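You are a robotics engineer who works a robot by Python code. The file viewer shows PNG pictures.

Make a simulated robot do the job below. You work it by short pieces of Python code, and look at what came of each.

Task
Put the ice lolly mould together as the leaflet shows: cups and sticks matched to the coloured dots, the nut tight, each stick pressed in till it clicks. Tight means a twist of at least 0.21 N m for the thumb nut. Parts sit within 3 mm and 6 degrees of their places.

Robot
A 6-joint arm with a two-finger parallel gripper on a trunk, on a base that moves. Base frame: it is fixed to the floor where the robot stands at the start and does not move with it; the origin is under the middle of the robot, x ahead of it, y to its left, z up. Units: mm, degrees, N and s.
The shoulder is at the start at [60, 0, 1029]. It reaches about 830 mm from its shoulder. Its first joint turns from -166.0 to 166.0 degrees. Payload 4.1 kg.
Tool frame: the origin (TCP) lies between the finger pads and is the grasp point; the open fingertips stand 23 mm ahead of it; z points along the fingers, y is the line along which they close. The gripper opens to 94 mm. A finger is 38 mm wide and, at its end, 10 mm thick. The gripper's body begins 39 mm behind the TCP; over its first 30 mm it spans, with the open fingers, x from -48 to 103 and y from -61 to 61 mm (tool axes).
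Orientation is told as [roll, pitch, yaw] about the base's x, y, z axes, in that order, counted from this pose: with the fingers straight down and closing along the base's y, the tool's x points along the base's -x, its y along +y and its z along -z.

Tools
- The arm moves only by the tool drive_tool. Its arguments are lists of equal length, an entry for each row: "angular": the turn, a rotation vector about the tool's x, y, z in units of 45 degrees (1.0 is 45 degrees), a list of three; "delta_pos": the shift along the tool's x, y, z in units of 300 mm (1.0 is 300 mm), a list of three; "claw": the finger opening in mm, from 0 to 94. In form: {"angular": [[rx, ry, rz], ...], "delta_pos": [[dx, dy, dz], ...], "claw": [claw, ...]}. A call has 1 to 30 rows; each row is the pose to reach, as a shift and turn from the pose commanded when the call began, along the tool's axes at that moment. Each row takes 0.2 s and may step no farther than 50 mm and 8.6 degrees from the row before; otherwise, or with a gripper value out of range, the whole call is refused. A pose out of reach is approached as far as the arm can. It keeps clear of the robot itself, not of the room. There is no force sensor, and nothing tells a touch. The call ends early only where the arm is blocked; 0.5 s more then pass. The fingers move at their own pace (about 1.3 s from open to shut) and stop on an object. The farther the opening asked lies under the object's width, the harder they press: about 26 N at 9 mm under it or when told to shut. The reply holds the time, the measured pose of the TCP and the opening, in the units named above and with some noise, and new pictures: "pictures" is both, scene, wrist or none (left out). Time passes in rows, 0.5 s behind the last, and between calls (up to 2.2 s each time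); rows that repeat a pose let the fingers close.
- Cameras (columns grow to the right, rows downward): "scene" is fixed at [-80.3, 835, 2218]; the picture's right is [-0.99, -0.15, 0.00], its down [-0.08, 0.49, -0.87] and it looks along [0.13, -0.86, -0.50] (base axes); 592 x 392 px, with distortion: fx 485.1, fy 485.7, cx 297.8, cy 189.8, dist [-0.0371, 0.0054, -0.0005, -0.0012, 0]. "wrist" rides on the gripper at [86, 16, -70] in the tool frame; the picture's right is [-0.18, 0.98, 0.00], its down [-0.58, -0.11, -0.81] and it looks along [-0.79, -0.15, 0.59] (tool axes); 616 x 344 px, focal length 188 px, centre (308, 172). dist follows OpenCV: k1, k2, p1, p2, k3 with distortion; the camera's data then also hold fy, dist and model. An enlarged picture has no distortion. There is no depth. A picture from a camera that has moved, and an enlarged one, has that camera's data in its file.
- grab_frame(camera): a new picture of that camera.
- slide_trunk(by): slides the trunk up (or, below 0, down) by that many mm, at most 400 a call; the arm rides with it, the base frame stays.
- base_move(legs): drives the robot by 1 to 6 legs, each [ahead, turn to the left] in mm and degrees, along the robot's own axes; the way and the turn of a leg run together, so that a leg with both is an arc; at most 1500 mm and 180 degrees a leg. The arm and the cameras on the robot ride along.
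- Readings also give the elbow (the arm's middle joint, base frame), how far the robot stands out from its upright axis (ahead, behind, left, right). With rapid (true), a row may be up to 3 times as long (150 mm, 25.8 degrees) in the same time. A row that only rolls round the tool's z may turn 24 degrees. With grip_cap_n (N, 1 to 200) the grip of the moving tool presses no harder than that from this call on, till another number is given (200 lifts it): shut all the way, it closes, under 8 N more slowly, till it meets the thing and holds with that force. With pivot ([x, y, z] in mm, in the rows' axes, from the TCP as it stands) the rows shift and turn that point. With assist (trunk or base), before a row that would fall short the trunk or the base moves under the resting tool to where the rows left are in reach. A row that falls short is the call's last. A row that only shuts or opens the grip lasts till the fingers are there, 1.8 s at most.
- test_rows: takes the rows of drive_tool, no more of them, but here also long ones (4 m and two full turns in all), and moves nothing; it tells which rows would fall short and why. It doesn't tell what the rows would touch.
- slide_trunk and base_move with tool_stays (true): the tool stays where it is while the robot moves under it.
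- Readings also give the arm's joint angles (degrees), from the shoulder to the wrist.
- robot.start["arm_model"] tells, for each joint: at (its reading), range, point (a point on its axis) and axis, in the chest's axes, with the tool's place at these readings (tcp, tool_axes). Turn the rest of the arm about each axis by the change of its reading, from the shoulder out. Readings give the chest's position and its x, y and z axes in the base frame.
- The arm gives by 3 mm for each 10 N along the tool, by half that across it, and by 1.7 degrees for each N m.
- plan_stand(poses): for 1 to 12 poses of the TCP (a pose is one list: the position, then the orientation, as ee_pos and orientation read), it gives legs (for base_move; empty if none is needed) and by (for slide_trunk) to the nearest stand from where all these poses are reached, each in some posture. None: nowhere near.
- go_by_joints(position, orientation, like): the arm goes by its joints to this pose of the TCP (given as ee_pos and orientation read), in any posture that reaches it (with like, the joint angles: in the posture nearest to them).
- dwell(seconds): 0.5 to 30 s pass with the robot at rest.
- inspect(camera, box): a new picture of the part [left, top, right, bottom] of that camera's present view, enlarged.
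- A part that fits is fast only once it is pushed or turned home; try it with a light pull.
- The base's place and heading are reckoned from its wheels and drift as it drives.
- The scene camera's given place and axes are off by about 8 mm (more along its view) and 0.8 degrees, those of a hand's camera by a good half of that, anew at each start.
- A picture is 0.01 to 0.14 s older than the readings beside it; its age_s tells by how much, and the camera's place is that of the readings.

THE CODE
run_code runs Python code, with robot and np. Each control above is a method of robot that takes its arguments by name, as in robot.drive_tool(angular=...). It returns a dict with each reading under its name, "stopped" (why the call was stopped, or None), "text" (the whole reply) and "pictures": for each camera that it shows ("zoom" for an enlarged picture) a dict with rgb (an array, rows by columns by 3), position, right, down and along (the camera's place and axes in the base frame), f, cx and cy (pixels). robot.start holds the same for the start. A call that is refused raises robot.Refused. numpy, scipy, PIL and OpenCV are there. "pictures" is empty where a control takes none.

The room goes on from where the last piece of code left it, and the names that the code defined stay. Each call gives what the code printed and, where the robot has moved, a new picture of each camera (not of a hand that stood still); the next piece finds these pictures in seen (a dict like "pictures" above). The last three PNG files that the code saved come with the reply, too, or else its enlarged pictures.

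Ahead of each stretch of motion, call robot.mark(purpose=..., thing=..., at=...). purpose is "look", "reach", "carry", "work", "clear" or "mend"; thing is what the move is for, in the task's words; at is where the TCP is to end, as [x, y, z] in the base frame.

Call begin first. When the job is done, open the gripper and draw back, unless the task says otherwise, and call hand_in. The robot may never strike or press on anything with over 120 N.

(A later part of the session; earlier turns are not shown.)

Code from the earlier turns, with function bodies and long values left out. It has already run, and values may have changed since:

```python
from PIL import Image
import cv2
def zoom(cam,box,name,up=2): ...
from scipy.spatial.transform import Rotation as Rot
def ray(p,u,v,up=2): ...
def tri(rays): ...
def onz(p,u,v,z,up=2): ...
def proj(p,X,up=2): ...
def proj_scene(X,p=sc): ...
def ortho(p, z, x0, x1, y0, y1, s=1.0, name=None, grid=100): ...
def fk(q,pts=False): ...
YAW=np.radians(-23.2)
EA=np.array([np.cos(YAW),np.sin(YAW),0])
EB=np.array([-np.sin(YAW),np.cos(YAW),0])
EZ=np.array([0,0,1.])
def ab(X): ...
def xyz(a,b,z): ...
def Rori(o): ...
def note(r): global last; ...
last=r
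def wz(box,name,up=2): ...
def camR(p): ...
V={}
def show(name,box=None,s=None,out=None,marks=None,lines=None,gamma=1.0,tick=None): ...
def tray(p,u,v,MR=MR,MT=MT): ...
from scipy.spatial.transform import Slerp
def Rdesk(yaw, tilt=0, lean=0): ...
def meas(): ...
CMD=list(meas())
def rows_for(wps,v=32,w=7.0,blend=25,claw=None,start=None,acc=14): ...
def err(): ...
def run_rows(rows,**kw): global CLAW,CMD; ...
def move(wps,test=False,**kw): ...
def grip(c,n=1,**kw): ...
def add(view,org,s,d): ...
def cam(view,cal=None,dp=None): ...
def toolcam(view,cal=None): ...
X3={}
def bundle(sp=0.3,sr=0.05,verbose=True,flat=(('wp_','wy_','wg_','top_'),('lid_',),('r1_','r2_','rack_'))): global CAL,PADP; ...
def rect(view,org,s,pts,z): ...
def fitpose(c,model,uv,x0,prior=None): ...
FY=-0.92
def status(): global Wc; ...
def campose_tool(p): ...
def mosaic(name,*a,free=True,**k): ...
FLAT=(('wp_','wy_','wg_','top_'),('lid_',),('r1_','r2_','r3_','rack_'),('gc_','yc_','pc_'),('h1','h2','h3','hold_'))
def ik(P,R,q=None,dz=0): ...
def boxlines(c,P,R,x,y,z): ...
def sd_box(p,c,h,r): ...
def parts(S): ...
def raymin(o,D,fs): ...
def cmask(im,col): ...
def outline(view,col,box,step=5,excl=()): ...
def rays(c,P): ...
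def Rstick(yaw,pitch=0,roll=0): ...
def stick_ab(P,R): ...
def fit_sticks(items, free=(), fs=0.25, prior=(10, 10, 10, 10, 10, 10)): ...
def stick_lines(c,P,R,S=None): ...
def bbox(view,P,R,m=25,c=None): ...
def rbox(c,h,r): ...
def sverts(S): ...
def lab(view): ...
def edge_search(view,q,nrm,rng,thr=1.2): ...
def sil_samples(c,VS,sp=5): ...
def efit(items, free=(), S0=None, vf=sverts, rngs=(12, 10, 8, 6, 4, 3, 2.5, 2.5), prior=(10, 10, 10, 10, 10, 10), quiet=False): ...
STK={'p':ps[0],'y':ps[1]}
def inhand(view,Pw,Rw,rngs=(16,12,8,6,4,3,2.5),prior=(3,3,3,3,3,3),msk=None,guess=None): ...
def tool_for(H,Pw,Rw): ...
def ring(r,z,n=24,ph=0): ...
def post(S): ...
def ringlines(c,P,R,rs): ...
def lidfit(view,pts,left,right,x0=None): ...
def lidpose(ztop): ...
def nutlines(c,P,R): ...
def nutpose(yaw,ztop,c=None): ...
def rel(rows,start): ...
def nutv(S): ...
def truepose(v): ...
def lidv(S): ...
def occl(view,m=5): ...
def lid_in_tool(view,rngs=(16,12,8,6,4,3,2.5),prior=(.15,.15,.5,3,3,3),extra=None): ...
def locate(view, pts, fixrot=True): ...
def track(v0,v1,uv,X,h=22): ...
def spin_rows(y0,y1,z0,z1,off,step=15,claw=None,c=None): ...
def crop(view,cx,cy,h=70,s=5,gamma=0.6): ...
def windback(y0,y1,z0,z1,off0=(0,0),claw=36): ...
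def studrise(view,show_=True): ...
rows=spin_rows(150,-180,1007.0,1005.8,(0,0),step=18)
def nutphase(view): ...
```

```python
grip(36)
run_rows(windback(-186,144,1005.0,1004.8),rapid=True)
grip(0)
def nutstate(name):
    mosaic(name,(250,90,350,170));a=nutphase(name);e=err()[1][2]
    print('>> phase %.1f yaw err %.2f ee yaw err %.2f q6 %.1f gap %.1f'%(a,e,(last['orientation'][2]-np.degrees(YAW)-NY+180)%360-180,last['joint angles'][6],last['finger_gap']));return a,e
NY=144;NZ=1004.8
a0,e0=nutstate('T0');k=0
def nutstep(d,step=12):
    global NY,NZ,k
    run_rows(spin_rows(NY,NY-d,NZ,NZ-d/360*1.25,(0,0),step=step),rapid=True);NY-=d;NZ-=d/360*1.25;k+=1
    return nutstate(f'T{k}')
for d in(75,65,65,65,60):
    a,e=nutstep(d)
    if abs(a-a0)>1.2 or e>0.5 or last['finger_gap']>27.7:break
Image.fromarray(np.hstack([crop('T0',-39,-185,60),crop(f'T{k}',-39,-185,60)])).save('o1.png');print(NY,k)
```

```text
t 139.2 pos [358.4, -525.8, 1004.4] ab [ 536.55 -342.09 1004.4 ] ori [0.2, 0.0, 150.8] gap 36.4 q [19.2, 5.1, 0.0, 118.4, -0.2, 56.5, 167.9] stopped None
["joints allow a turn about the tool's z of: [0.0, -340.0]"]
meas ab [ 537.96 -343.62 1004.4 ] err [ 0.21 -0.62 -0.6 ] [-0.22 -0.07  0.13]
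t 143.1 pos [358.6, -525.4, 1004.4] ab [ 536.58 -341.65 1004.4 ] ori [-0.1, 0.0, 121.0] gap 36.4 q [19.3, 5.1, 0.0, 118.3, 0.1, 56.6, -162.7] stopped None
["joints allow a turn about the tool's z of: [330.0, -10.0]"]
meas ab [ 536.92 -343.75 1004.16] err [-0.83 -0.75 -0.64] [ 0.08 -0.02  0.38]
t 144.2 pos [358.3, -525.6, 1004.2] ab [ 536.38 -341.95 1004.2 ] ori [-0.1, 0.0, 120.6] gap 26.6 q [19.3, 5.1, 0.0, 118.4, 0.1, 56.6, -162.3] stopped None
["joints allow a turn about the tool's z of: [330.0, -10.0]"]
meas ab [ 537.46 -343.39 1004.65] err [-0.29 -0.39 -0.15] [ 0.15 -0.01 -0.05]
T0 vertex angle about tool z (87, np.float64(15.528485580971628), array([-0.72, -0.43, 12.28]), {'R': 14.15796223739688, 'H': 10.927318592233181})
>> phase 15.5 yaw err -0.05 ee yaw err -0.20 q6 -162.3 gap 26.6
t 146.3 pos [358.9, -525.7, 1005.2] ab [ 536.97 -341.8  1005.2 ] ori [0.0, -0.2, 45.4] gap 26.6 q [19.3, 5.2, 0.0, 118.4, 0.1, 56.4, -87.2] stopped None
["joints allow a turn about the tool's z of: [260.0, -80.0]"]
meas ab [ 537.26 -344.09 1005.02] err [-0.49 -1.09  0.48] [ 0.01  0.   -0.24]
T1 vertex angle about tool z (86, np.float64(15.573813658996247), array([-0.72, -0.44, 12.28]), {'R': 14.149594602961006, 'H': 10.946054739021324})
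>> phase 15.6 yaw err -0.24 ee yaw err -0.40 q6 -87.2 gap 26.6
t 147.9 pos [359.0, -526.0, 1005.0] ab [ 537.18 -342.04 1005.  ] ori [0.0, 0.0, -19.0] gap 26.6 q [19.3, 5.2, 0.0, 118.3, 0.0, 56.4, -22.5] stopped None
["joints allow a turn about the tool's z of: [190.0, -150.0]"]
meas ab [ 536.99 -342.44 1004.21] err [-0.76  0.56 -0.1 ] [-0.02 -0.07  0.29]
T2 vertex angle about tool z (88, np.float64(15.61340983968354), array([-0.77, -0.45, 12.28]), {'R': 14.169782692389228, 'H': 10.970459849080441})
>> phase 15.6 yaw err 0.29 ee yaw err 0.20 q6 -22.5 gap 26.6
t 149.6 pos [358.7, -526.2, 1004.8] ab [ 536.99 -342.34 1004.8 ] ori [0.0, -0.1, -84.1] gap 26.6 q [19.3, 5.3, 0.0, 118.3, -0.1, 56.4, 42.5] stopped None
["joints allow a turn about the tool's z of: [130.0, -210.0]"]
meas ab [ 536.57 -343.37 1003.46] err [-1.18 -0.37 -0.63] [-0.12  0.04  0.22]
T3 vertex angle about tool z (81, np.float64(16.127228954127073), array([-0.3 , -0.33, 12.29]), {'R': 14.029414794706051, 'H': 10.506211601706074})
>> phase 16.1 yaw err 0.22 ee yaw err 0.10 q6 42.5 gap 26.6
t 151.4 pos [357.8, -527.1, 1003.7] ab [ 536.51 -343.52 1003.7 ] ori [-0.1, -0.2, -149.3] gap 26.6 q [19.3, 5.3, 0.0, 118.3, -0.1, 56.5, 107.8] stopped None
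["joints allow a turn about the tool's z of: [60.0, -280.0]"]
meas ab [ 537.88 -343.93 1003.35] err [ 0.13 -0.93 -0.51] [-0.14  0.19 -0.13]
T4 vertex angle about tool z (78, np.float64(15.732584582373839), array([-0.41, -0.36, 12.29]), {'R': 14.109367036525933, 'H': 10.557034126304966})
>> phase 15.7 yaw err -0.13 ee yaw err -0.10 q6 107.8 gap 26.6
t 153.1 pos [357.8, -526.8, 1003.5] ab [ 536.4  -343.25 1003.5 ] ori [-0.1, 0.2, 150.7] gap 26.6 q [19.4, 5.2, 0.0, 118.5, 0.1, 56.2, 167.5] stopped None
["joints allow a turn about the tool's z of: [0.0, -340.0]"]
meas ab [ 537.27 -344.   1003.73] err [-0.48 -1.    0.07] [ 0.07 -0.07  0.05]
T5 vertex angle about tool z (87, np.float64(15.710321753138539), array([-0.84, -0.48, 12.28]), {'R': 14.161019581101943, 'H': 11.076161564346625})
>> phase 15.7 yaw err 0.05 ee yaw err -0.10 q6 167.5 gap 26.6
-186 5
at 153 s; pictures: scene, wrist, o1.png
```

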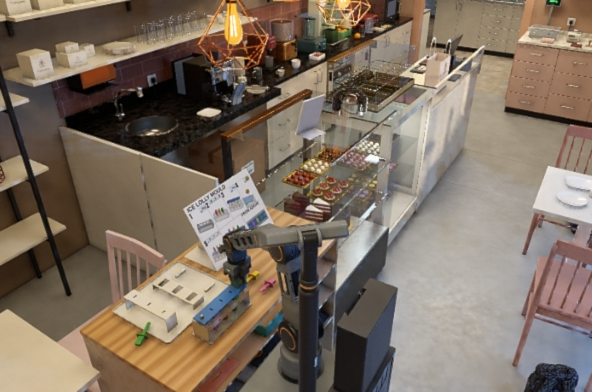

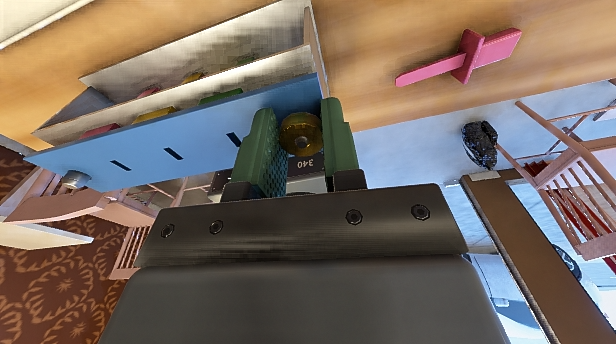

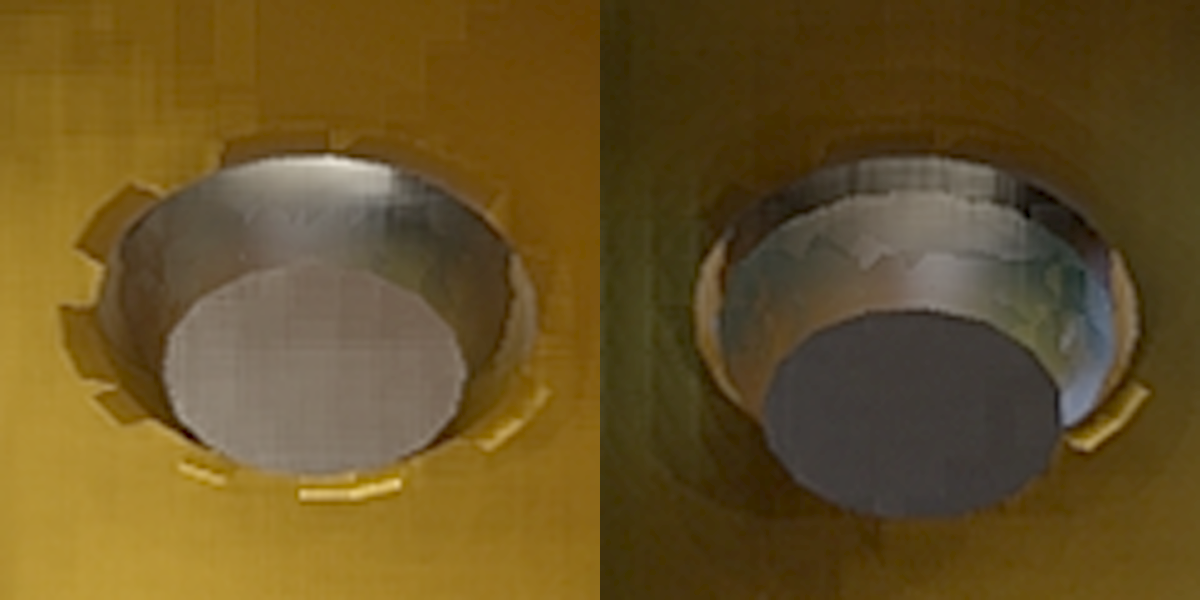

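```python
grip(36)
run_rows(windback(-186,144,NZ,NZ),rapid=True)
grip(0)
NY=144;k=10
a0,e0=nutstate('T10')
for d in(50,50,50,50,65,65):
    a,e=nutstep(d,step=10)
    if abs(a-a0)>1.2 or e>0.5 or last['finger_gap']>27.7:break
Image.fromarray(np.hstack([crop('T10',-39,-185,60),crop(f'T{k}',-39,-185,60)])).save('o1.png');print(NY,k)
Image.fromarray(np.hstack([crop('T10',-40,-205,150,2,0.8),crop(f'T{k}',-40,-205,150,2,0.8)])).save('o2.png')
```

```text
t 153.9 pos [357.8, -526.7, 1003.4] ab [ 536.36 -343.16 1003.4 ] ori [-0.1, 0.2, 150.7] gap 36.3 q [19.4, 5.2, 0.0, 118.5, 0.1, 56.2, 167.6] stopped None
["joints allow a turn about the tool's z of: [0.0, -340.0]"]
meas ab [ 537.29 -343.97 1003.62] err [-0.46 -0.97 -0.03] [ 0.07 -0.08  0.03]
t 157.7 pos [359.9, -527.4, 1003.1] ab [ 538.56 -342.97 1003.1 ] ori [0.0, 0.0, 120.9] gap 36.3 q [19.2, 5.2, 0.0, 118.4, 0.0, 56.3, -162.4] stopped None
["joints allow a turn about the tool's z of: [330.0, -10.0]"]
meas ab [ 536.94 -343.47 1002.78] err [-0.81 -0.47 -0.87] [ 0.03 -0.05  0.15]
t 158.7 pos [359.5, -527.5, 1003.0] ab [ 538.23 -343.22 1003.  ] ori [0.0, 0.0, 121.0] gap 26.5 q [19.3, 5.2, 0.0, 118.5, 0.0, 56.3, -162.5] stopped None
["joints allow a turn about the tool's z of: [330.0, -10.0]"]
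meas ab [ 537.43 -342.11 1002.91] err [-0.32  0.89 -0.75] [-0.04 -0.05  0.28]
T10 vertex angle about tool z (86, np.float64(16.181455675589866), array([-0.85, -0.42, 12.28]), {'R': 14.162423721887775, 'H': 10.94301213522672})
>> phase 16.2 yaw err 0.28 ee yaw err 0.20 q6 -162.5 gap 26.5
t 160.5 pos [359.7, -527.5, 1002.8] ab [ 538.42 -343.14 1002.8 ] ori [0.0, 0.0, 70.7] gap 26.7 q [19.3, 5.3, 0.0, 118.4, 0.0, 56.3, -112.3] stopped None
["joints allow a turn about the tool's z of: [280.0, -60.0]"]
meas ab [ 536.22 -342.88 1003.25] err [-1.53  0.12 -0.23] [0.03 0.03 0.09]
T11 vertex angle about tool z (87, np.float64(16.181975903998698), array([-0.84, -0.43, 12.28]), {'R': 14.159900988003827, 'H': 10.94850531590298})
>> phase 16.2 yaw err 0.09 ee yaw err -0.10 q6 -112.3 gap 26.7
t 162.2 pos [359.8, -527.6, 1002.6] ab [ 538.55 -343.2  1002.6 ] ori [0.0, 0.0, 20.8] gap 26.7 q [19.3, 5.3, 0.0, 118.4, 0.0, 56.3, -62.4] stopped None
["joints allow a turn about the tool's z of: [230.0, -110.0]"]
meas ab [ 537.68 -341.99 1003.12] err [-0.07  1.01 -0.19] [0.03 0.01 0.24]
T12 vertex angle about tool z (80, np.float64(16.201867375938985), array([-0.89, -0.45, 12.28]), {'R': 14.15162861948309, 'H': 11.033416853291156})
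>> phase 16.2 yaw err 0.24 ee yaw err 0.00 q6 -62.4 gap 26.7
t 164.0 pos [358.7, -526.8, 1003.5] ab [ 537.22 -342.89 1003.5 ] ori [0.0, 0.1, -28.9] gap 25.8 q [19.3, 5.3, 0.0, 118.4, 0.0, 56.3, -12.7] stopped None
["joints allow a turn about the tool's z of: [180.0, -160.0]"]
meas ab [ 537.92 -342.88 1003.09] err [ 0.17  0.12 -0.04] [0.08 0.05 0.42]
T13 vertex angle about tool z (81, np.float64(3.85596518295163), array([-1.2 , -0.42, 12.28]), {'R': 14.236096710854437, 'H': 10.837427451800497})
>> phase 3.9 yaw err 0.42 ee yaw err 0.30 q6 -12.7 gap 25.8
-6 13
at 164 s; pictures: scene, wrist, o1.png, o2.png
```

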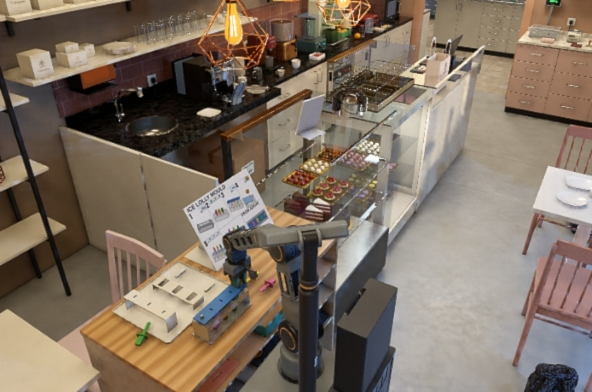

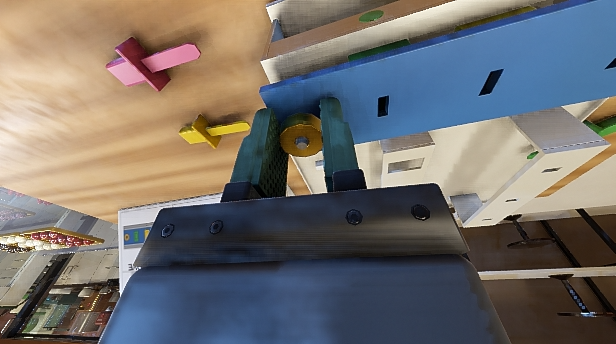

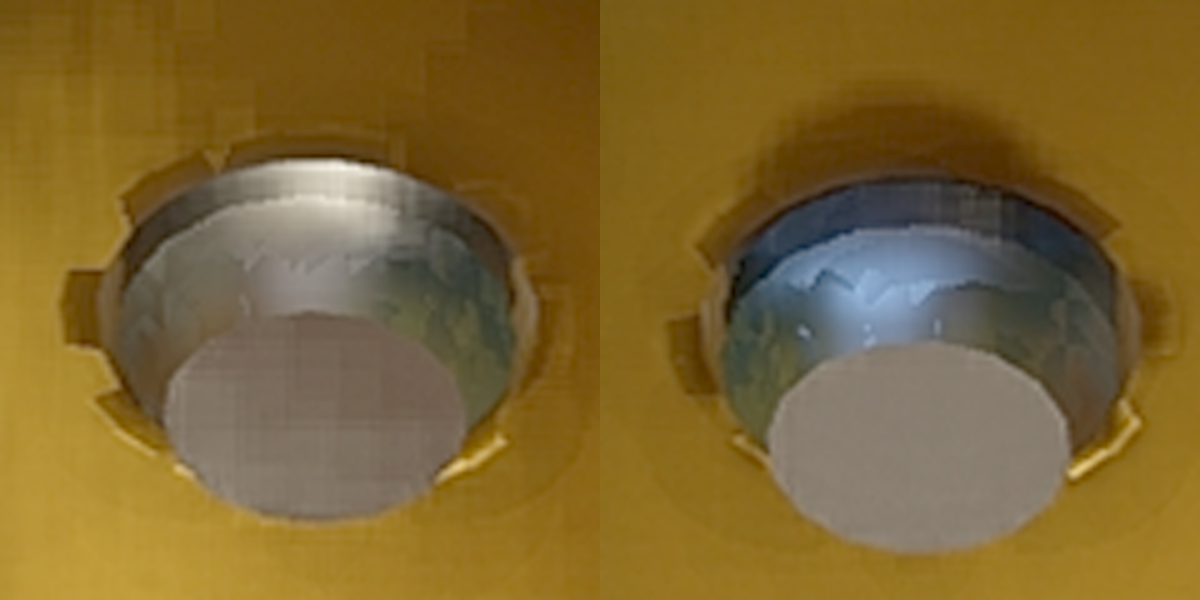

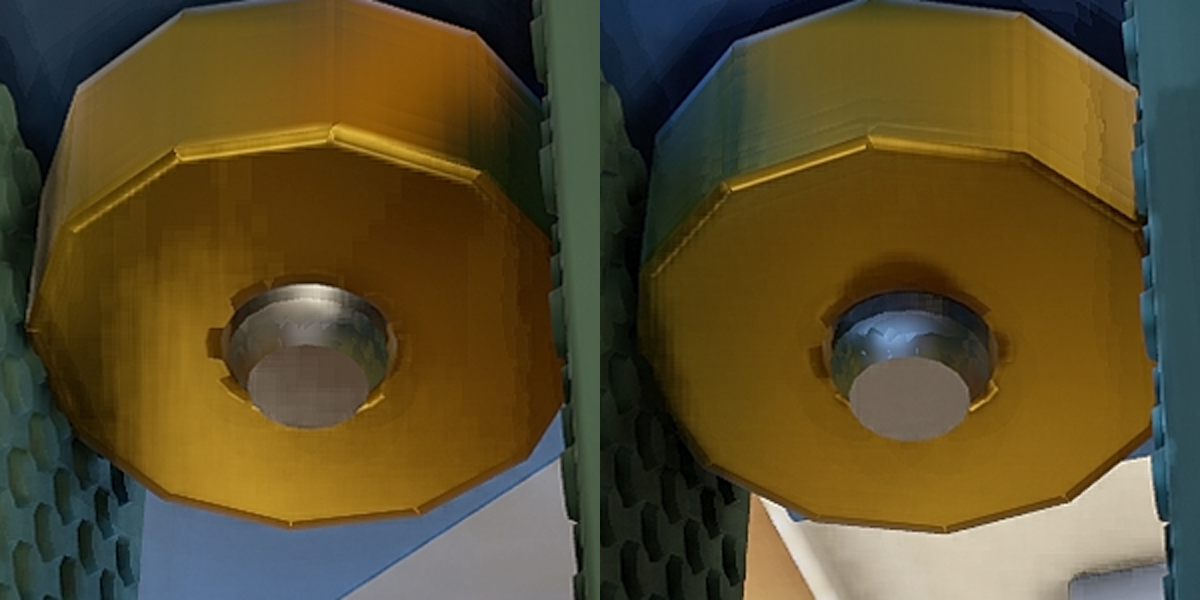

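```python
S4a=V['S4']['rgb'].copy()
mosaic('U0',(330,0,560,130))
grip(0,grip_cap_n=24)
a,e=nutstate('T20');k=20
a,e=nutstep(12,step=4)
mosaic('U1',(330,0,560,130))
mosaic('S4',(215,270,265,310),cam='scene')
Image.fromarray(cv2.resize(np.hstack([S4a,V['S4']['rgb']]),None,fx=2.2,fy=2.2,interpolation=cv2.INTER_CUBIC)).save('o1.png')
g=lambda im:cv2.cvtColor(im[120:240,60:240],cv2.COLOR_RGB2GRAY).astype(np.float32)
print('frame shift in scene px/6',cv2.phaseCorrelate(g(S4a),g(V['S4']['rgb'])))
```

```text
t 164.8 pos [358.7, -526.8, 1003.5] ab [ 537.22 -342.89 1003.5 ] ori [0.0, 0.0, -29.0] gap 25.6 q [19.3, 5.3, 0.0, 118.4, 0.0, 56.3, -12.6] stopped None
["joints allow a turn about the tool's z of: [180.0, -160.0]"]
meas ab [ 537.34 -343.04 1002.65] err [-0.41 -0.04 -0.48] [-0.02  0.04  0.25]
T20 vertex angle about tool z (80, np.float64(3.888444591039118), array([-1.22, -0.44, 12.28]), {'R': 14.241526146877739, 'H': 10.816310276500367})
>> phase 3.9 yaw err 0.25 ee yaw err 0.20 q6 -12.6 gap 25.6
t 166.1 pos [358.7, -526.7, 1003.4] ab [ 537.18 -342.8  1003.4 ] ori [0.0, 0.1, -40.6] gap 26.5 q [19.3, 5.3, 0.0, 118.5, 0.0, 56.3, -1.1] stopped None
["joints allow a turn about the tool's z of: [170.0, -170.0]"]
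meas ab [ 535.34 -343.25 1003.15] err [-2.41 -0.25  0.06] [-0.04  0.13  0.81]
T21 vertex angle about tool z (86, np.float64(28.729716370411268), array([-1.3 , -0.46, 12.28]), {'R': 14.210131557303272, 'H': 10.942480619706744})
>> phase 28.7 yaw err 0.81 ee yaw err 0.60 q6 -1.1 gap 26.5
frame shift in scene px/6 ((0.00033533098509508363, 0.11211212482857746), 0.9702698195422137)
at 166 s; pictures: scene, wrist, o1.png
```

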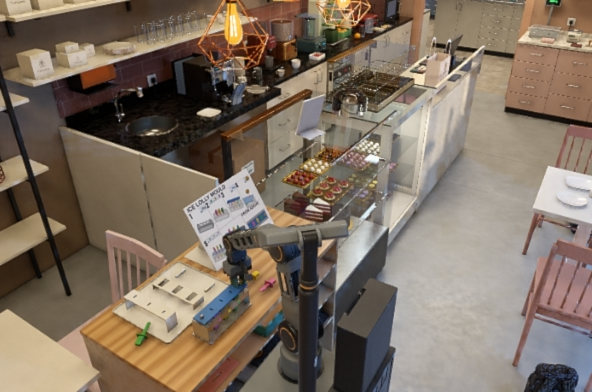

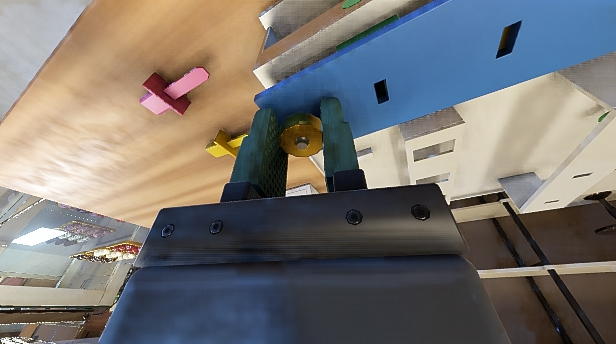

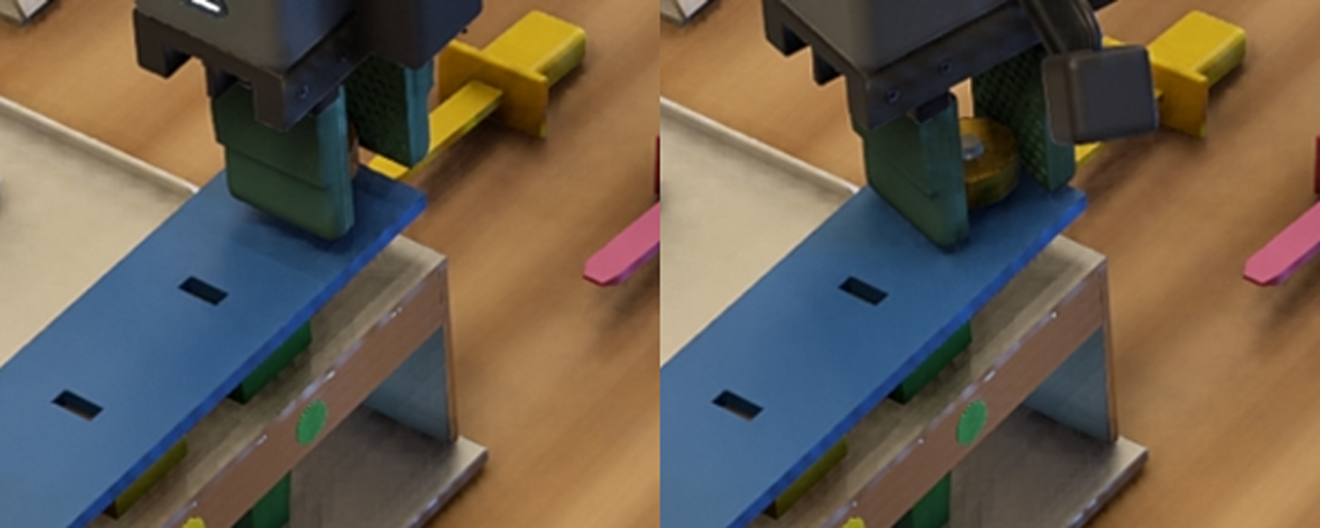

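```python
e1=err()[1][2]
robot.mark(purpose='clear',thing='thumb nut',at=(CMD[0]+[0,0,45]).tolist())
grip(38)
e2=err()[1][2];print('spring-back',e1-e2,'deg ->',(e1-e2)/1.7,'N m')
a,e=nutstate('T22')
mosaic('U2',(0,0,616,205))
show('U2',(1300,0,3696,1230),out='o1')
```

```text
t 166.8 pos [358.6, -526.7, 1003.3] ab [ 537.09 -342.84 1003.3 ] ori [0.0, 0.1, -41.1] gap 38.0 q [19.3, 5.3, 0.0, 118.5, 0.0, 56.3, -0.5] stopped None
["joints allow a turn about the tool's z of: [170.0, -170.0]"]
meas ab [ 536.48 -341.72 1003.05] err [-1.27  1.28 -0.04] [-0.02  0.05  0.26]
spring-back 0.5494237657395447 deg -> 0.32319045043502626 N m
T22 vertex angle about tool z (149, np.float64(28.417294680465528), array([-1.48, -0.5 , 12.28]), {'R': 14.195113290409854, 'H': 11.04135809881077})
>> phase 28.4 yaw err 0.26 ee yaw err 0.10 q6 -0.5 gap 38.0
shown U2 origin (1300, 0) scale 0.5426
at 167 s; pictures: scene, wrist, o1.png
```

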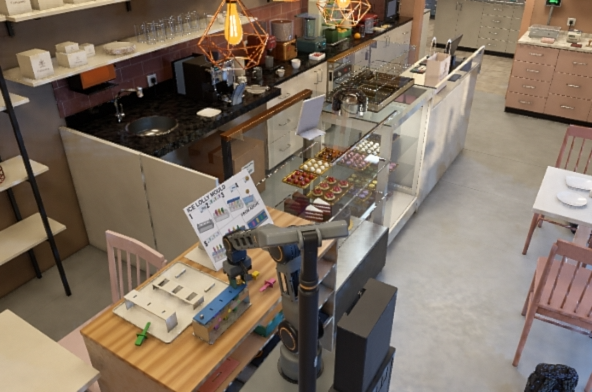

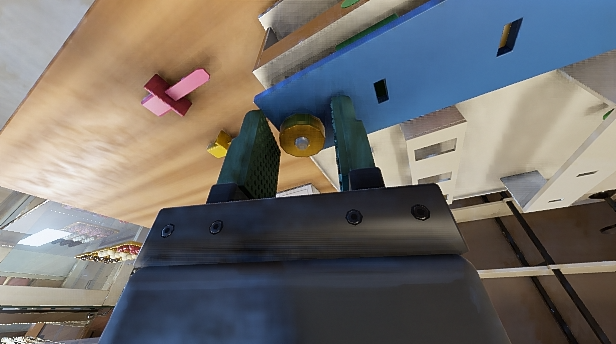

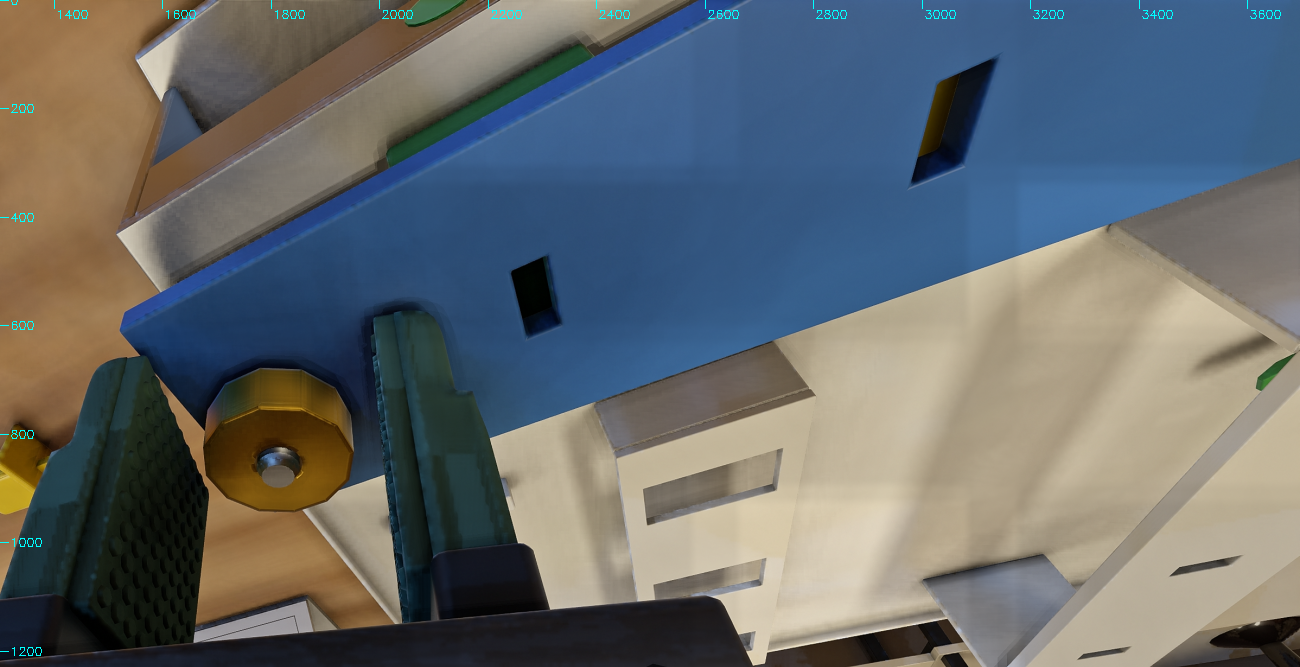

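```python
add('U2',(1300,0),0.5426,dict(top_fr=(117,235),base_fr=(135,57),L_fr=(120,329),Lg_fr=(510,270),Lg_fl=(549,254),Lg_bl=(564,323),Lg_br=(526,338),Ly_fr=(937,81),Ly_fl=(1002,53),Ly_bl=(965,165),Ly_br=(908,187),stud=(279,472),rack_fl=(816,396),rack_fr=(616,457),r1_fr=(643,488),r1_fl=(783,448),r1_bl=(777,490),r1_br=(647,525)))
mosaic('U3',(0,0,616,205)) if False else None
bundle(sp=0.6,sr=0.08,flat=FLAT+(('blk_',),('L_','Lg_','Ly_')),verbose=False);status()
ZL=np.mean([X3[n][2] for n in X3 if n.startswith(('L_','Lg_'))]);print(ZL)
Qy=rect('U2',(1300,0),0.5426,[(937,81),(908,187),(965,165),(1002,53)],ZL);Qg=rect('U2',(1300,0),0.5426,[(510,270),(526,338),(564,323),(549,254)],ZL)
def gridbox(x,y,z,d=6):
    g=[np.linspace(a,b,max(2,int(abs(b-a)/d)+1)) for a,b in(x,y,z)];P=np.stack(np.meshgrid(*g,indexing='ij'),-1)
    m=np.zeros(P.shape[:3],bool);m[[0,-1]]=1;m[:,[0,-1]]=1;m[:,:,[0,-1]]=1;return P[m]
def handpts(gap):
    g=gap/2;D={}
    D['finger']=np.vstack([gridbox((-19,19),(s*g,s*(g+10)),(-27,23),3) for s in(-1,1)]+[gridbox((-21,21),(s*g,s*(g+16)),(-39,5)) for s in(-1,1)])
    D['body']=np.vstack([gridbox((-48,30),(-50,50),(-39,-110)),gridbox((-48,48),(-55,55),(-110,-225),12)])
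    D['camera']=np.vstack([gridbox((68,103),(-3,36),(-54,-92)),gridbox((30,70),(0,25),(-72,-110))]);return D
OBST={'table':((412,930),(-1100,60),(700,881)),'frame':((501,577),(-359,-122),(881,957.5)),'lid':((509,568),(-360,-119),(957,976.5)),'nut':((523.5,552),(-357,-329),(976,991.5)),'stud':((533,542),(-347,-339),(976,994.5)),'peg':((533,547),(-144.5,-130),(976,988)),
'holder':((661,883),(-131,-80),(881,949.3)),'rack':((661,881),(-276,-215),(881,913.3)),'rimL':((620,925),(-12,-6),(881,890)),'rimF':((620,624),(-402,-6),(881,890)),'leaflet':((735,930),(-900,-438),(881,1150))}
def clearance(rows,H=None,skip=()):
    best={}
    for i,(P,R,c) in enumerate(rows):
        D=handpts(c if H is None else 22)
        if H is not None: D['stick']=np.vstack([gridbox((-40,0),(-11,11),(-6,6),3),gridbox((-4,0),(-20,20),(-11,11),3),gridbox((0,60),(-6,6),(-2,2),3)])@H[1].T+H[0]
        for k,pts in D.items():
            Wp=ab(pts@R.T+P)
            for o,B in OBST.items():
                if (k,o) in skip: continue
                B=np.array(B,float);q=np.maximum(B[:,0]-Wp,Wp-B[:,1]);d=(np.linalg.norm(np.maximum(q,0),axis=1)+np.minimum(q.max(1),0)).min()
                if d<best.get((k,o),(25,))[0]:best[(k,o)]=(round(float(d),1),i)
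    print(len(rows),'rows; near:',sorted(best.items(),key=lambda t:t[1]))
def grasp_H(phi=40,sc=-28.5,nc=-5.3):
    p=np.radians(phi);x=np.array([np.sin(p),0,np.cos(p)]);z=np.array([np.cos(p),0,-np.sin(p)]);Rs=np.stack([x,np.cross(z,x),z],1)
    T=np.array([sc,0,nc])+19*x-23*z
    return -Rs.T@T,Rs.T
HG=grasp_H()
SL={'g':Qg.mean(0),'y':Qy.mean(0)};SL['p']=2*SL['y']-SL['g'];print(SL)
LYAW=np.degrees(np.arctan2(*(SL['y']-SL['g'])[1::-1]))-90;print(LYAW)
def inserted(k,h,side,yaw=None):
    yaw=np.radians(FY if yaw is None else yaw);n=side*(-np.sin(yaw)*EA+np.cos(yaw)*EB);s=-EZ
    return xyz(SL[k][0],SL[k][1],ZL+h),np.stack([s,np.cross(n,s),n],1)
for k_,side in(('y',1),('p',1),('g',-1)):
    P,R=tool_for(HG,*inserted(k_,0,side));print(k_,ab(P),ik(P,R));clearance([(P,R,22)]);clearance([(P,R,34)])
P,R=tool_for(HG,STK['y'][0]+[0,0,1.5],STK['y'][1]);print(ab(P),ik(P,R));clearance([(P,R,36)])
```

```text
A rms 0.88 dp [ 0.04 -0.01  0.05 -0.28  0.08  0.27] bad [('lid_fr', [0.5, -3.3]), ('ytip', [1.0, 4.0])]
B rms 1.15 dp [ 0.03 -0.05 -0.06  0.31 -0.22  0.23] bad [('rack_fl', [2.8, 4.8]), ('pg_tl', [-0.3, -4.6])]
C rms 1.12 dp [ 0.07  0.12 -0.02  0.52  0.15  0.31] bad [('top_bl', [-4.6, -0.7]), ('r2_br', [-0.5, 2.8]), ('ptip', [1.3, 3.0]), ('pb_r', [3.0, -0.2])]
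D rms 0.69 dp [ 0.   -0.01 -0.03  0.03 -0.34 -0.17] bad []
E rms 0.76 dp [-0.04 -0.    0.03 -0.22 -0.33  0.74] bad []
F rms 0.84 dp [-0.01  0.05 -0.01 -0.04  0.2   0.09] bad [('pc_br', [-3.0, 0.2])]
G rms 0.69 dp [-0.01 -0.    0.01  0.03 -0.01 -0.78] bad []
H rms 0.97 dp [ 0.02  0.    0.03 -0.26 -0.   -0.07] bad [('pc_fl', [-3.2, 0.5]), ('yb_b', [3.5, 0.2])]
I rms 0.74 dp [-0.05  0.02  0.04  0.16 -0.1   0.03] bad [('hold_fr', [2.6, 0.0])]
J rms 0.46 dp [-0.04 -0.01  0.01  0.2  -0.52 -0.43] bad []
L rms 0.69 dp [ 0.03  0.05  0.05  0.28 -0.22 -0.06] bad []
N rms 0.54 dp [-0.   -0.02  0.05 -0.36  0.76  0.3 ] bad []
O rms 0.78 dp [ 0.01  0.01 -0.06 -0.43  0.33  0.03] bad []
O3 rms 1.2 dp [-0.13 -0.08 -0.08  0.09  0.3  -0.51] bad [('Lg_fl', [3.2, 1.4])]
P rms 1.18 dp [ 0.05 -0.    0.07  0.08  0.07 -0.7 ] bad []
Pg rms 0.42 dp [ 0.01 -0.02 -0.02 -0.43 -0.07 -0.33] bad []
Q rms 0.64 dp [-0.02 -0.05 -0.01  0.24  0.27  0.22] bad []
Q2 rms 0.97 dp [-0.03  0.02  0.03  0.15 -0.32  0.4 ] bad []
R1 rms 0.83 dp [ 0.04  0.01 -0.01 -0.35  0.46  0.54] bad []
S rms 0.74 dp [  0.43   0.05  -0.29   8.09 -10.62  -3.33] bad []
U2 rms 1.2 dp [ 0.01  0.03 -0.08  0.26 -0.4  -0.2 ] bad [('top_fr', [-0.4, -3.5]), ('stud', [-0.3, 2.8])]
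CAL [-0.13 -0.63 -0.15 -7.09  2.03  1.68] sd [0.03 0.04 0.06 0.22 0.18 0.85] pad [ 0.9  18.27 22.81  0.37] [0.66 0.28 0.65 0.33]
{'p': array([ 539.48, -186.33,  957.24]), 'y': array([ 538.77, -240.24,  957.23]), 'g': array([ 538.06, -294.1 ,  957.29])}
stud [ 537.55 -342.92  993.93]
peg [ 540.22 -137.3   987.7 ]
h1 [ 696.63 -105.36  948.99]
nut [ 698.48 -288.6   898.2 ]
976.0725762249289
centre [ 538.64 -239.67  976.07] e1 len 14.2 ang -1.0 e2 len 6.4 ang 88.3
centre [ 537.82 -293.56  976.07] e1 len 13.9 ang -0.5 e2 len 6.2 ang 88.1
{'g': array([ 537.82, -293.56,  976.07]), 'y': array([ 538.64, -239.67,  976.07]), 'p': array([ 539.47, -185.78,  976.07])}
-0.8750339194564276
y [ 539.03 -215.63 1009.98] (array([-19.,  10., 120., -39.,  72., 130.]), 0.0)
1 rows; near: [(('finger', 'lid'), (3.6, 0)), (('camera', 'peg'), (15.9, 0)), (('camera', 'lid'), (17.3, 0)), (('finger', 'frame'), (22.6, 0))]
1 rows; near: [(('finger', 'lid'), (3.6, 0)), (('camera', 'peg'), (15.9, 0)), (('camera', 'lid'), (17.3, 0)), (('finger', 'frame'), (22.6, 0))]
p [ 539.85 -161.74 1009.98] (array([-26.,  13., 115., -36.,  76., 134.]), 0.0)
1 rows; near: [(('finger', 'lid'), (3.6, 0)), (('finger', 'peg'), (7.4, 0)), (('finger', 'frame'), (22.6, 0))]
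1 rows; near: [(('finger', 'lid'), (3.6, 0)), (('finger', 'peg'), (11.7, 0)), (('finger', 'frame'), (22.6, 0))]
g [ 537.44 -317.6  1009.98] (array([  31.,   14.,  114.,   35.,   77., -135.]), 0.0)
1 rows; near: [(('finger', 'nut'), (1.1, 0)), (('finger', 'lid'), (3.6, 0)), (('finger', 'stud'), (8.1, 0)), (('finger', 'frame'), (22.6, 0))]
1 rows; near: [(('finger', 'nut'), (2.5, 0)), (('finger', 'lid'), (3.6, 0)), (('finger', 'stud'), (13.2, 0)), (('finger', 'frame'), (22.6, 0))]
[ 583.79 -519.83  910.86] (array([ 49.,  60.,  61.,  35., 106.,  35.]), 0.0)
1 rows; near: [(('finger', 'table'), (1.5, 0)), (('body', 'table'), (9.4, 0))]
at 167 s; pictures: none, as the robot has not moved
```

```python
STK['y']=(STK['y'][0]+[0,0,1.3],Rstick(91.67,8.1,0))
Pg_,Rg_=tool_for(HG,*STK['y'])
def slerpR(A,B,t): return Slerp([0,1],Rot.from_matrix([A,B]))(t).as_matrix()
robot.mark(purpose='reach',thing='yellow stick',at=Pg_.tolist())
wp=[(CMD[0]+[0,0,36],slerpR(CMD[1],Rg_,0.03)),(xyz(560,-430,1035),slerpR(CMD[1],Rg_,0.5)),(Pg_+[0,0,48],Rg_)]
rows=rows_for(wp,w=7.8);clearance(rows[2:]);print(robot.test_rows(**rel(rows,CMD))['text'])
run_rows(rows,grip_cap_n=200)
mosaic('W1',(130,0,490,200))
S_,ps,inl=efit([(*STK['y'],[('W1',cam('W1'),occl('W1'))])],rngs=(24,16,10,6,4,3,2.5),prior=(1,1,5,5,5,2));print(stick_ab(*ps[0]))
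show('W1',None,lines=stick_lines(cam('W1'),*ps[0]),out='o1')
```

```text
12 rows; near: [(('finger', 'stud'), (23.0, 0)), (('finger', 'nut'), (24.7, 0))]
every row is in reach
t 170.2 pos [330.6, -706.6, 958.2] ab [ 582.23 -519.22  958.2 ] ori [0.2, 58.0, -111.4] gap 38.0 q [49.0, 55.5, 0.0, 62.1, 35.5, 109.2, 37.2] stopped None
["joints allow a turn about the tool's z of: [130.0, -210.0]"]
meas ab [ 582.25 -519.37  959.92] err [-1.45  0.42  1.2 ] [-0.14 -0.16  0.09]
['W1 275/275'] sd [0.75 0.19 0.05 0.05 0.04 0.25]
(array([ 582.75, -482.57,  891.56]), array([91.65,  7.52,  0.58]))
shown W1 origin (0, 0) scale 0.6019
at 170 s; pictures: scene, wrist, o1.png
```

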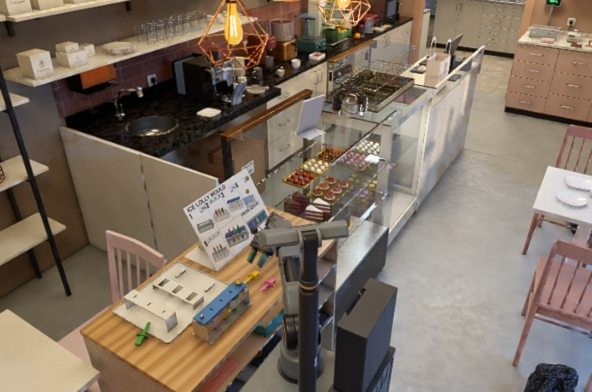

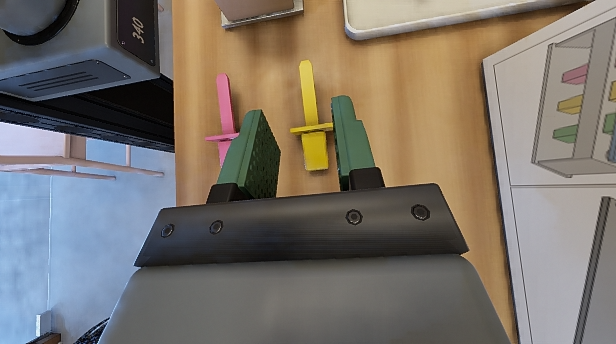

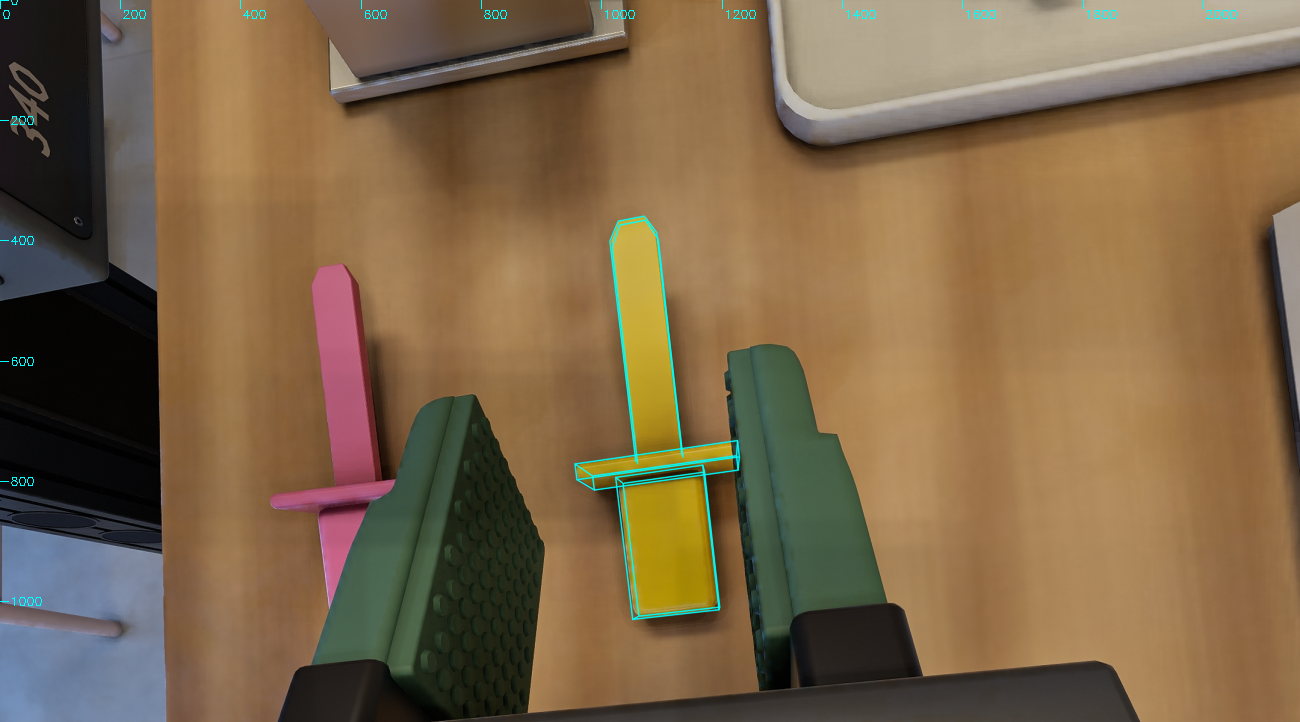

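```python
S_,ps2,inl=efit([(*ps[0],[('W1',cam('W1'),occl('W1')),('M2',cam('M2'),occl('M2'))]),(*STK['p'],[(v,cam(v),occl(v)) for v in('W1','M2','U2','K2')])],rngs=(12,8,6,4,3,2.5),prior=(1,1,5,5,5,2))
print(stick_ab(*ps2[0]),stick_ab(*ps2[1]));STK['p']=ps2[1]
STK['y']=(xyz(582.75,-482.6,891.1),Rstick(91.65,8.1,0))
Pg_,Rg_=tool_for(HG,*STK['y']);Pg_=Pg_+xyz(0.6,-0.3,0)
move([(Pg_,Rg_,dict(claw=35,v=13))])
mosaic('W2',(220,20,400,200))
Hh,inl=inhand('W2',*STK['y'],msk=occl('W2'));print('planned',HG[0])
show('W2',None,s=0.85,lines=stick_lines(toolcam('W2'),*Hh),out='o1')
```

```text
['W1 177/180', 'M2 174/174', 'W1 52/62', 'M2 127/140', 'U2 126/130', 'K2 358/362'] sd [0.39 0.27 0.05 0.06 0.03 0.14 0.27 0.07 0.03 0.03 0.01 0.04]
(array([ 582.74, -482.87,  889.99]), array([91.78,  8.15,  0.5 ])) (array([ 499.89, -481.96,  890.67]), array([90.32,  8.74,  2.14]))
t 171.7 pos [332.3, -707.4, 909.3] ab [ 584.1  -519.29  909.3 ] ori [0.1, 58.2, -111.4] gap 34.9 q [48.9, 60.6, 0.0, 61.4, 34.7, 105.6, 34.7] stopped None
["joints allow a turn about the tool's z of: [130.0, -200.0]"]
meas ab [ 584.85 -519.6   909.27] err [ 0.44  0.24 -0.86] [-0.02 -0.1   0.06]
['W2 267/282'] sd [0.37 0.43 0.07 0.05 0.05 0.26]
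in hand [ 3.21 -0.63 42.82] s [0.594, -0.008, 0.805] w [0.018, -1.0, -0.023]
planned [ 3.38  0.   41.43]
shown W2 origin (0, 0) scale 0.85
at 172 s; pictures: scene, wrist, o1.png
```

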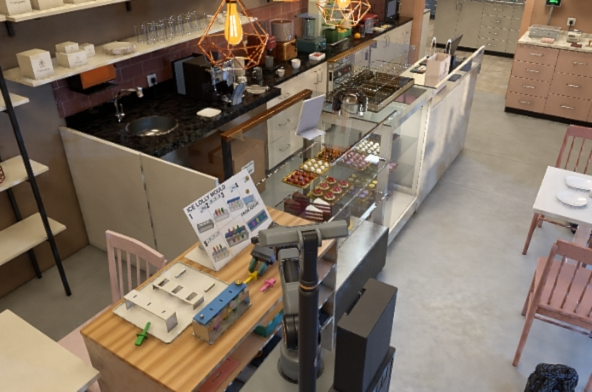

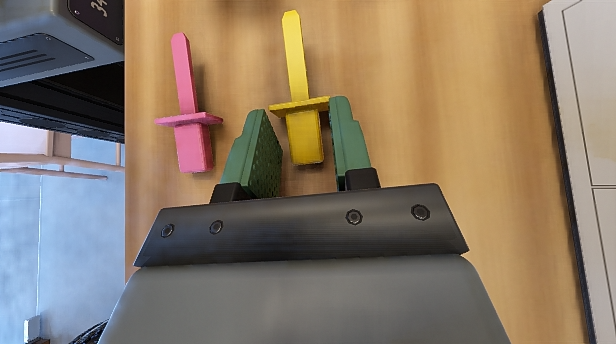

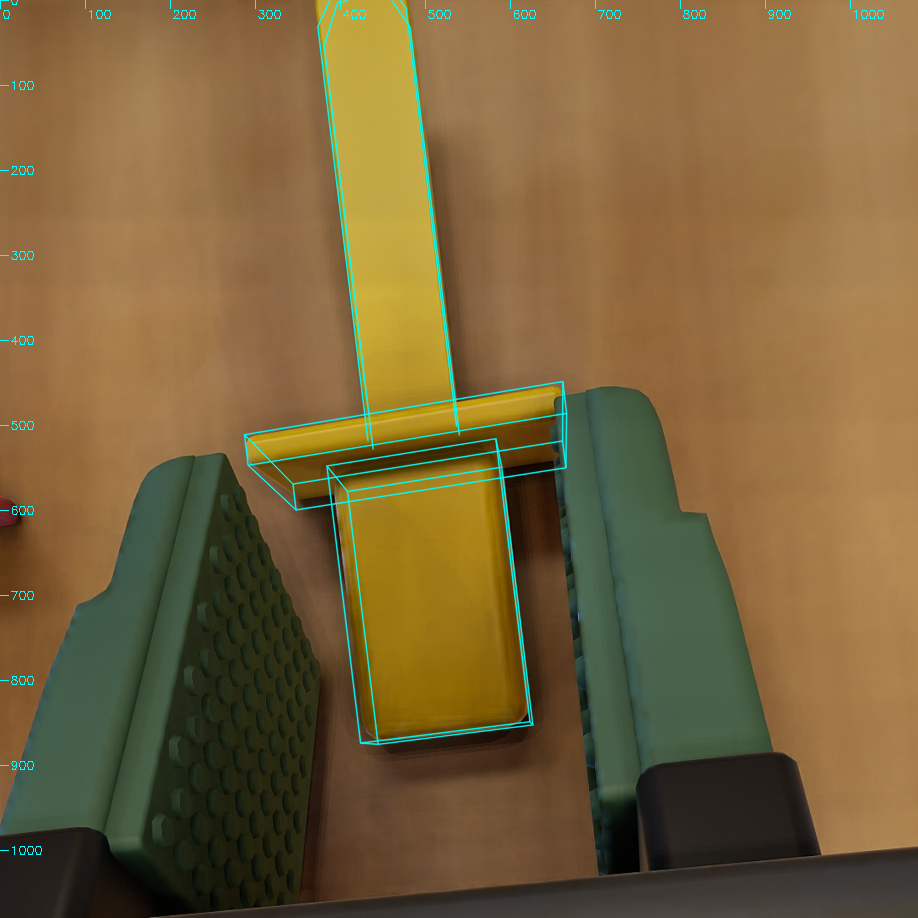

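```python
mosaic('W2',(140,0,400,200))
Hh,inl=inhand('W2',None,None,guess=HG,msk=occl('W2'),prior=(.5,.5,2,3,3,3));print('planned',HG[0])
def corners(H): return [(H[1].T@(np.array([x,0,23])-H[0])).round(1) for x in(-19,19)]
print('pad corners in stick frame',corners(Hh))
S_,ps,inl2=efit([(*STK['y'],[(v,cam(v),occl(v)) for v in('W1','W2')]),(*STK['p'],[(v,cam(v),occl(v)) for v in('W1','W2')])],rngs=(12,8,6,4,3,2.5),prior=(1,1,5,5,5,2));print(stick_ab(*ps[0]),stick_ab(*ps[1]))
show('W2',None,s=0.75,lines=stick_lines(toolcam('W2'),*Hh)+stick_lines(cam('W2'),*ps[1]),out='o1')
```

```text
['W2 362/365'] sd [0.38 0.09 0.03 0.04 0.02 0.12]
in hand [ 4.48 -0.3  41.83] s [0.637, 0.003, 0.77] w [0.004, -1.0, 0.0]
planned [ 3.38  0.   41.43]
pad corners in stick frame [array([-29.5,  -0.4,  -6.1]), array([-5.3, -0.2, 23.2])]
['W1 159/166', 'W2 209/218', 'W1 118/122', 'W2 251/256'] sd [0.39 0.16 0.04 0.05 0.03 0.15 0.42 0.18 0.13 0.07 0.14 0.19]
(array([ 582.82, -481.7 ,  890.89]), array([91.97,  7.01,  1.22])) (array([ 498.67, -479.88,  889.61]), array([90.89,  6.97,  2.06]))
shown W2 origin (0, 0) scale 0.75
at 172 s; pictures: o1.png
```

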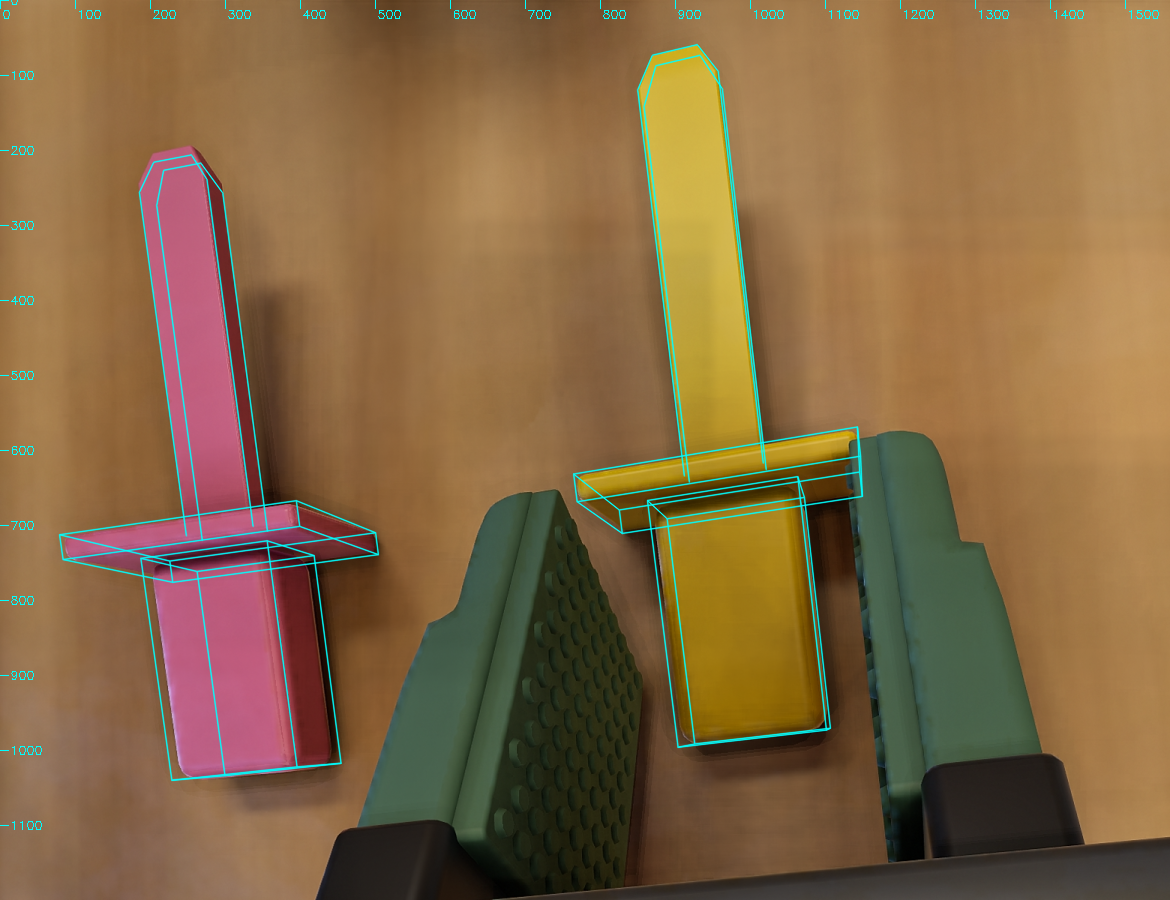

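```python
grip(0)
mosaic('W3',(220,0,400,200))
Hh,inl=inhand('W3',None,None,guess=Hh,msk=occl('W3'),prior=(1,1,2,3,3,3));print(corners(Hh))
def clean(H):
    s=H[1][:,0].copy();s[1]=H[1][1,0];w=H[1][:,1];return H
Ph,Rh=tool_for(Hh,*inserted('y',70,1))
robot.mark(purpose='carry',thing='yellow stick',at=tool_for(Hh,*inserted('y',0,1))[0].tolist())
wp=[(CMD[0]+[0,0,35],slerpR(CMD[1],Rh,0.02),dict(v=22)),(xyz(570,-470,1040),slerpR(CMD[1],Rh,0.3)),(xyz(548,-330,1115),slerpR(CMD[1],Rh,0.72)),(Ph+[0,0,28],Rh),(Ph,Rh,dict(v=16))]
rows=rows_for(wp,w=7.8);clearance(rows[1:],Hh);print(robot.test_rows(**rel(rows,CMD))['text'])
```

```text
t 172.7 pos [332.3, -707.3, 909.4] ab [ 584.06 -519.2   909.4 ] ori [0.1, 58.2, -111.4] gap 20.6 q [48.9, 60.6, 0.0, 61.4, 34.7, 105.6, 34.7] stopped None
["joints allow a turn about the tool's z of: [130.0, -200.0]"]
meas ab [ 584.81 -519.52  909.37] err [ 0.39  0.32 -0.76] [-0.02 -0.1   0.06]
['W3 224/224'] sd [0.78 0.15 0.07 0.05 0.04 0.16]
in hand [ 4.47 -0.11 41.83] s [0.636, 0.002, 0.771] w [0.006, -1.0, -0.002]
[array([-29.5,  -0.2,  -6.1]), array([-5.3,  0. , 23.2])]
17 rows; near: [(('stick', 'nut'), (3.4, 6)), (('stick', 'stud'), (9.3, 7)), (('stick', 'lid'), (9.6, 16)), (('stick', 'table'), (23.9, 0))]
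every row is in reach
at 173 s; pictures: scene, wrist, 1074_zoom.png, 1075_zoom.png, 1076_zoom.png
```

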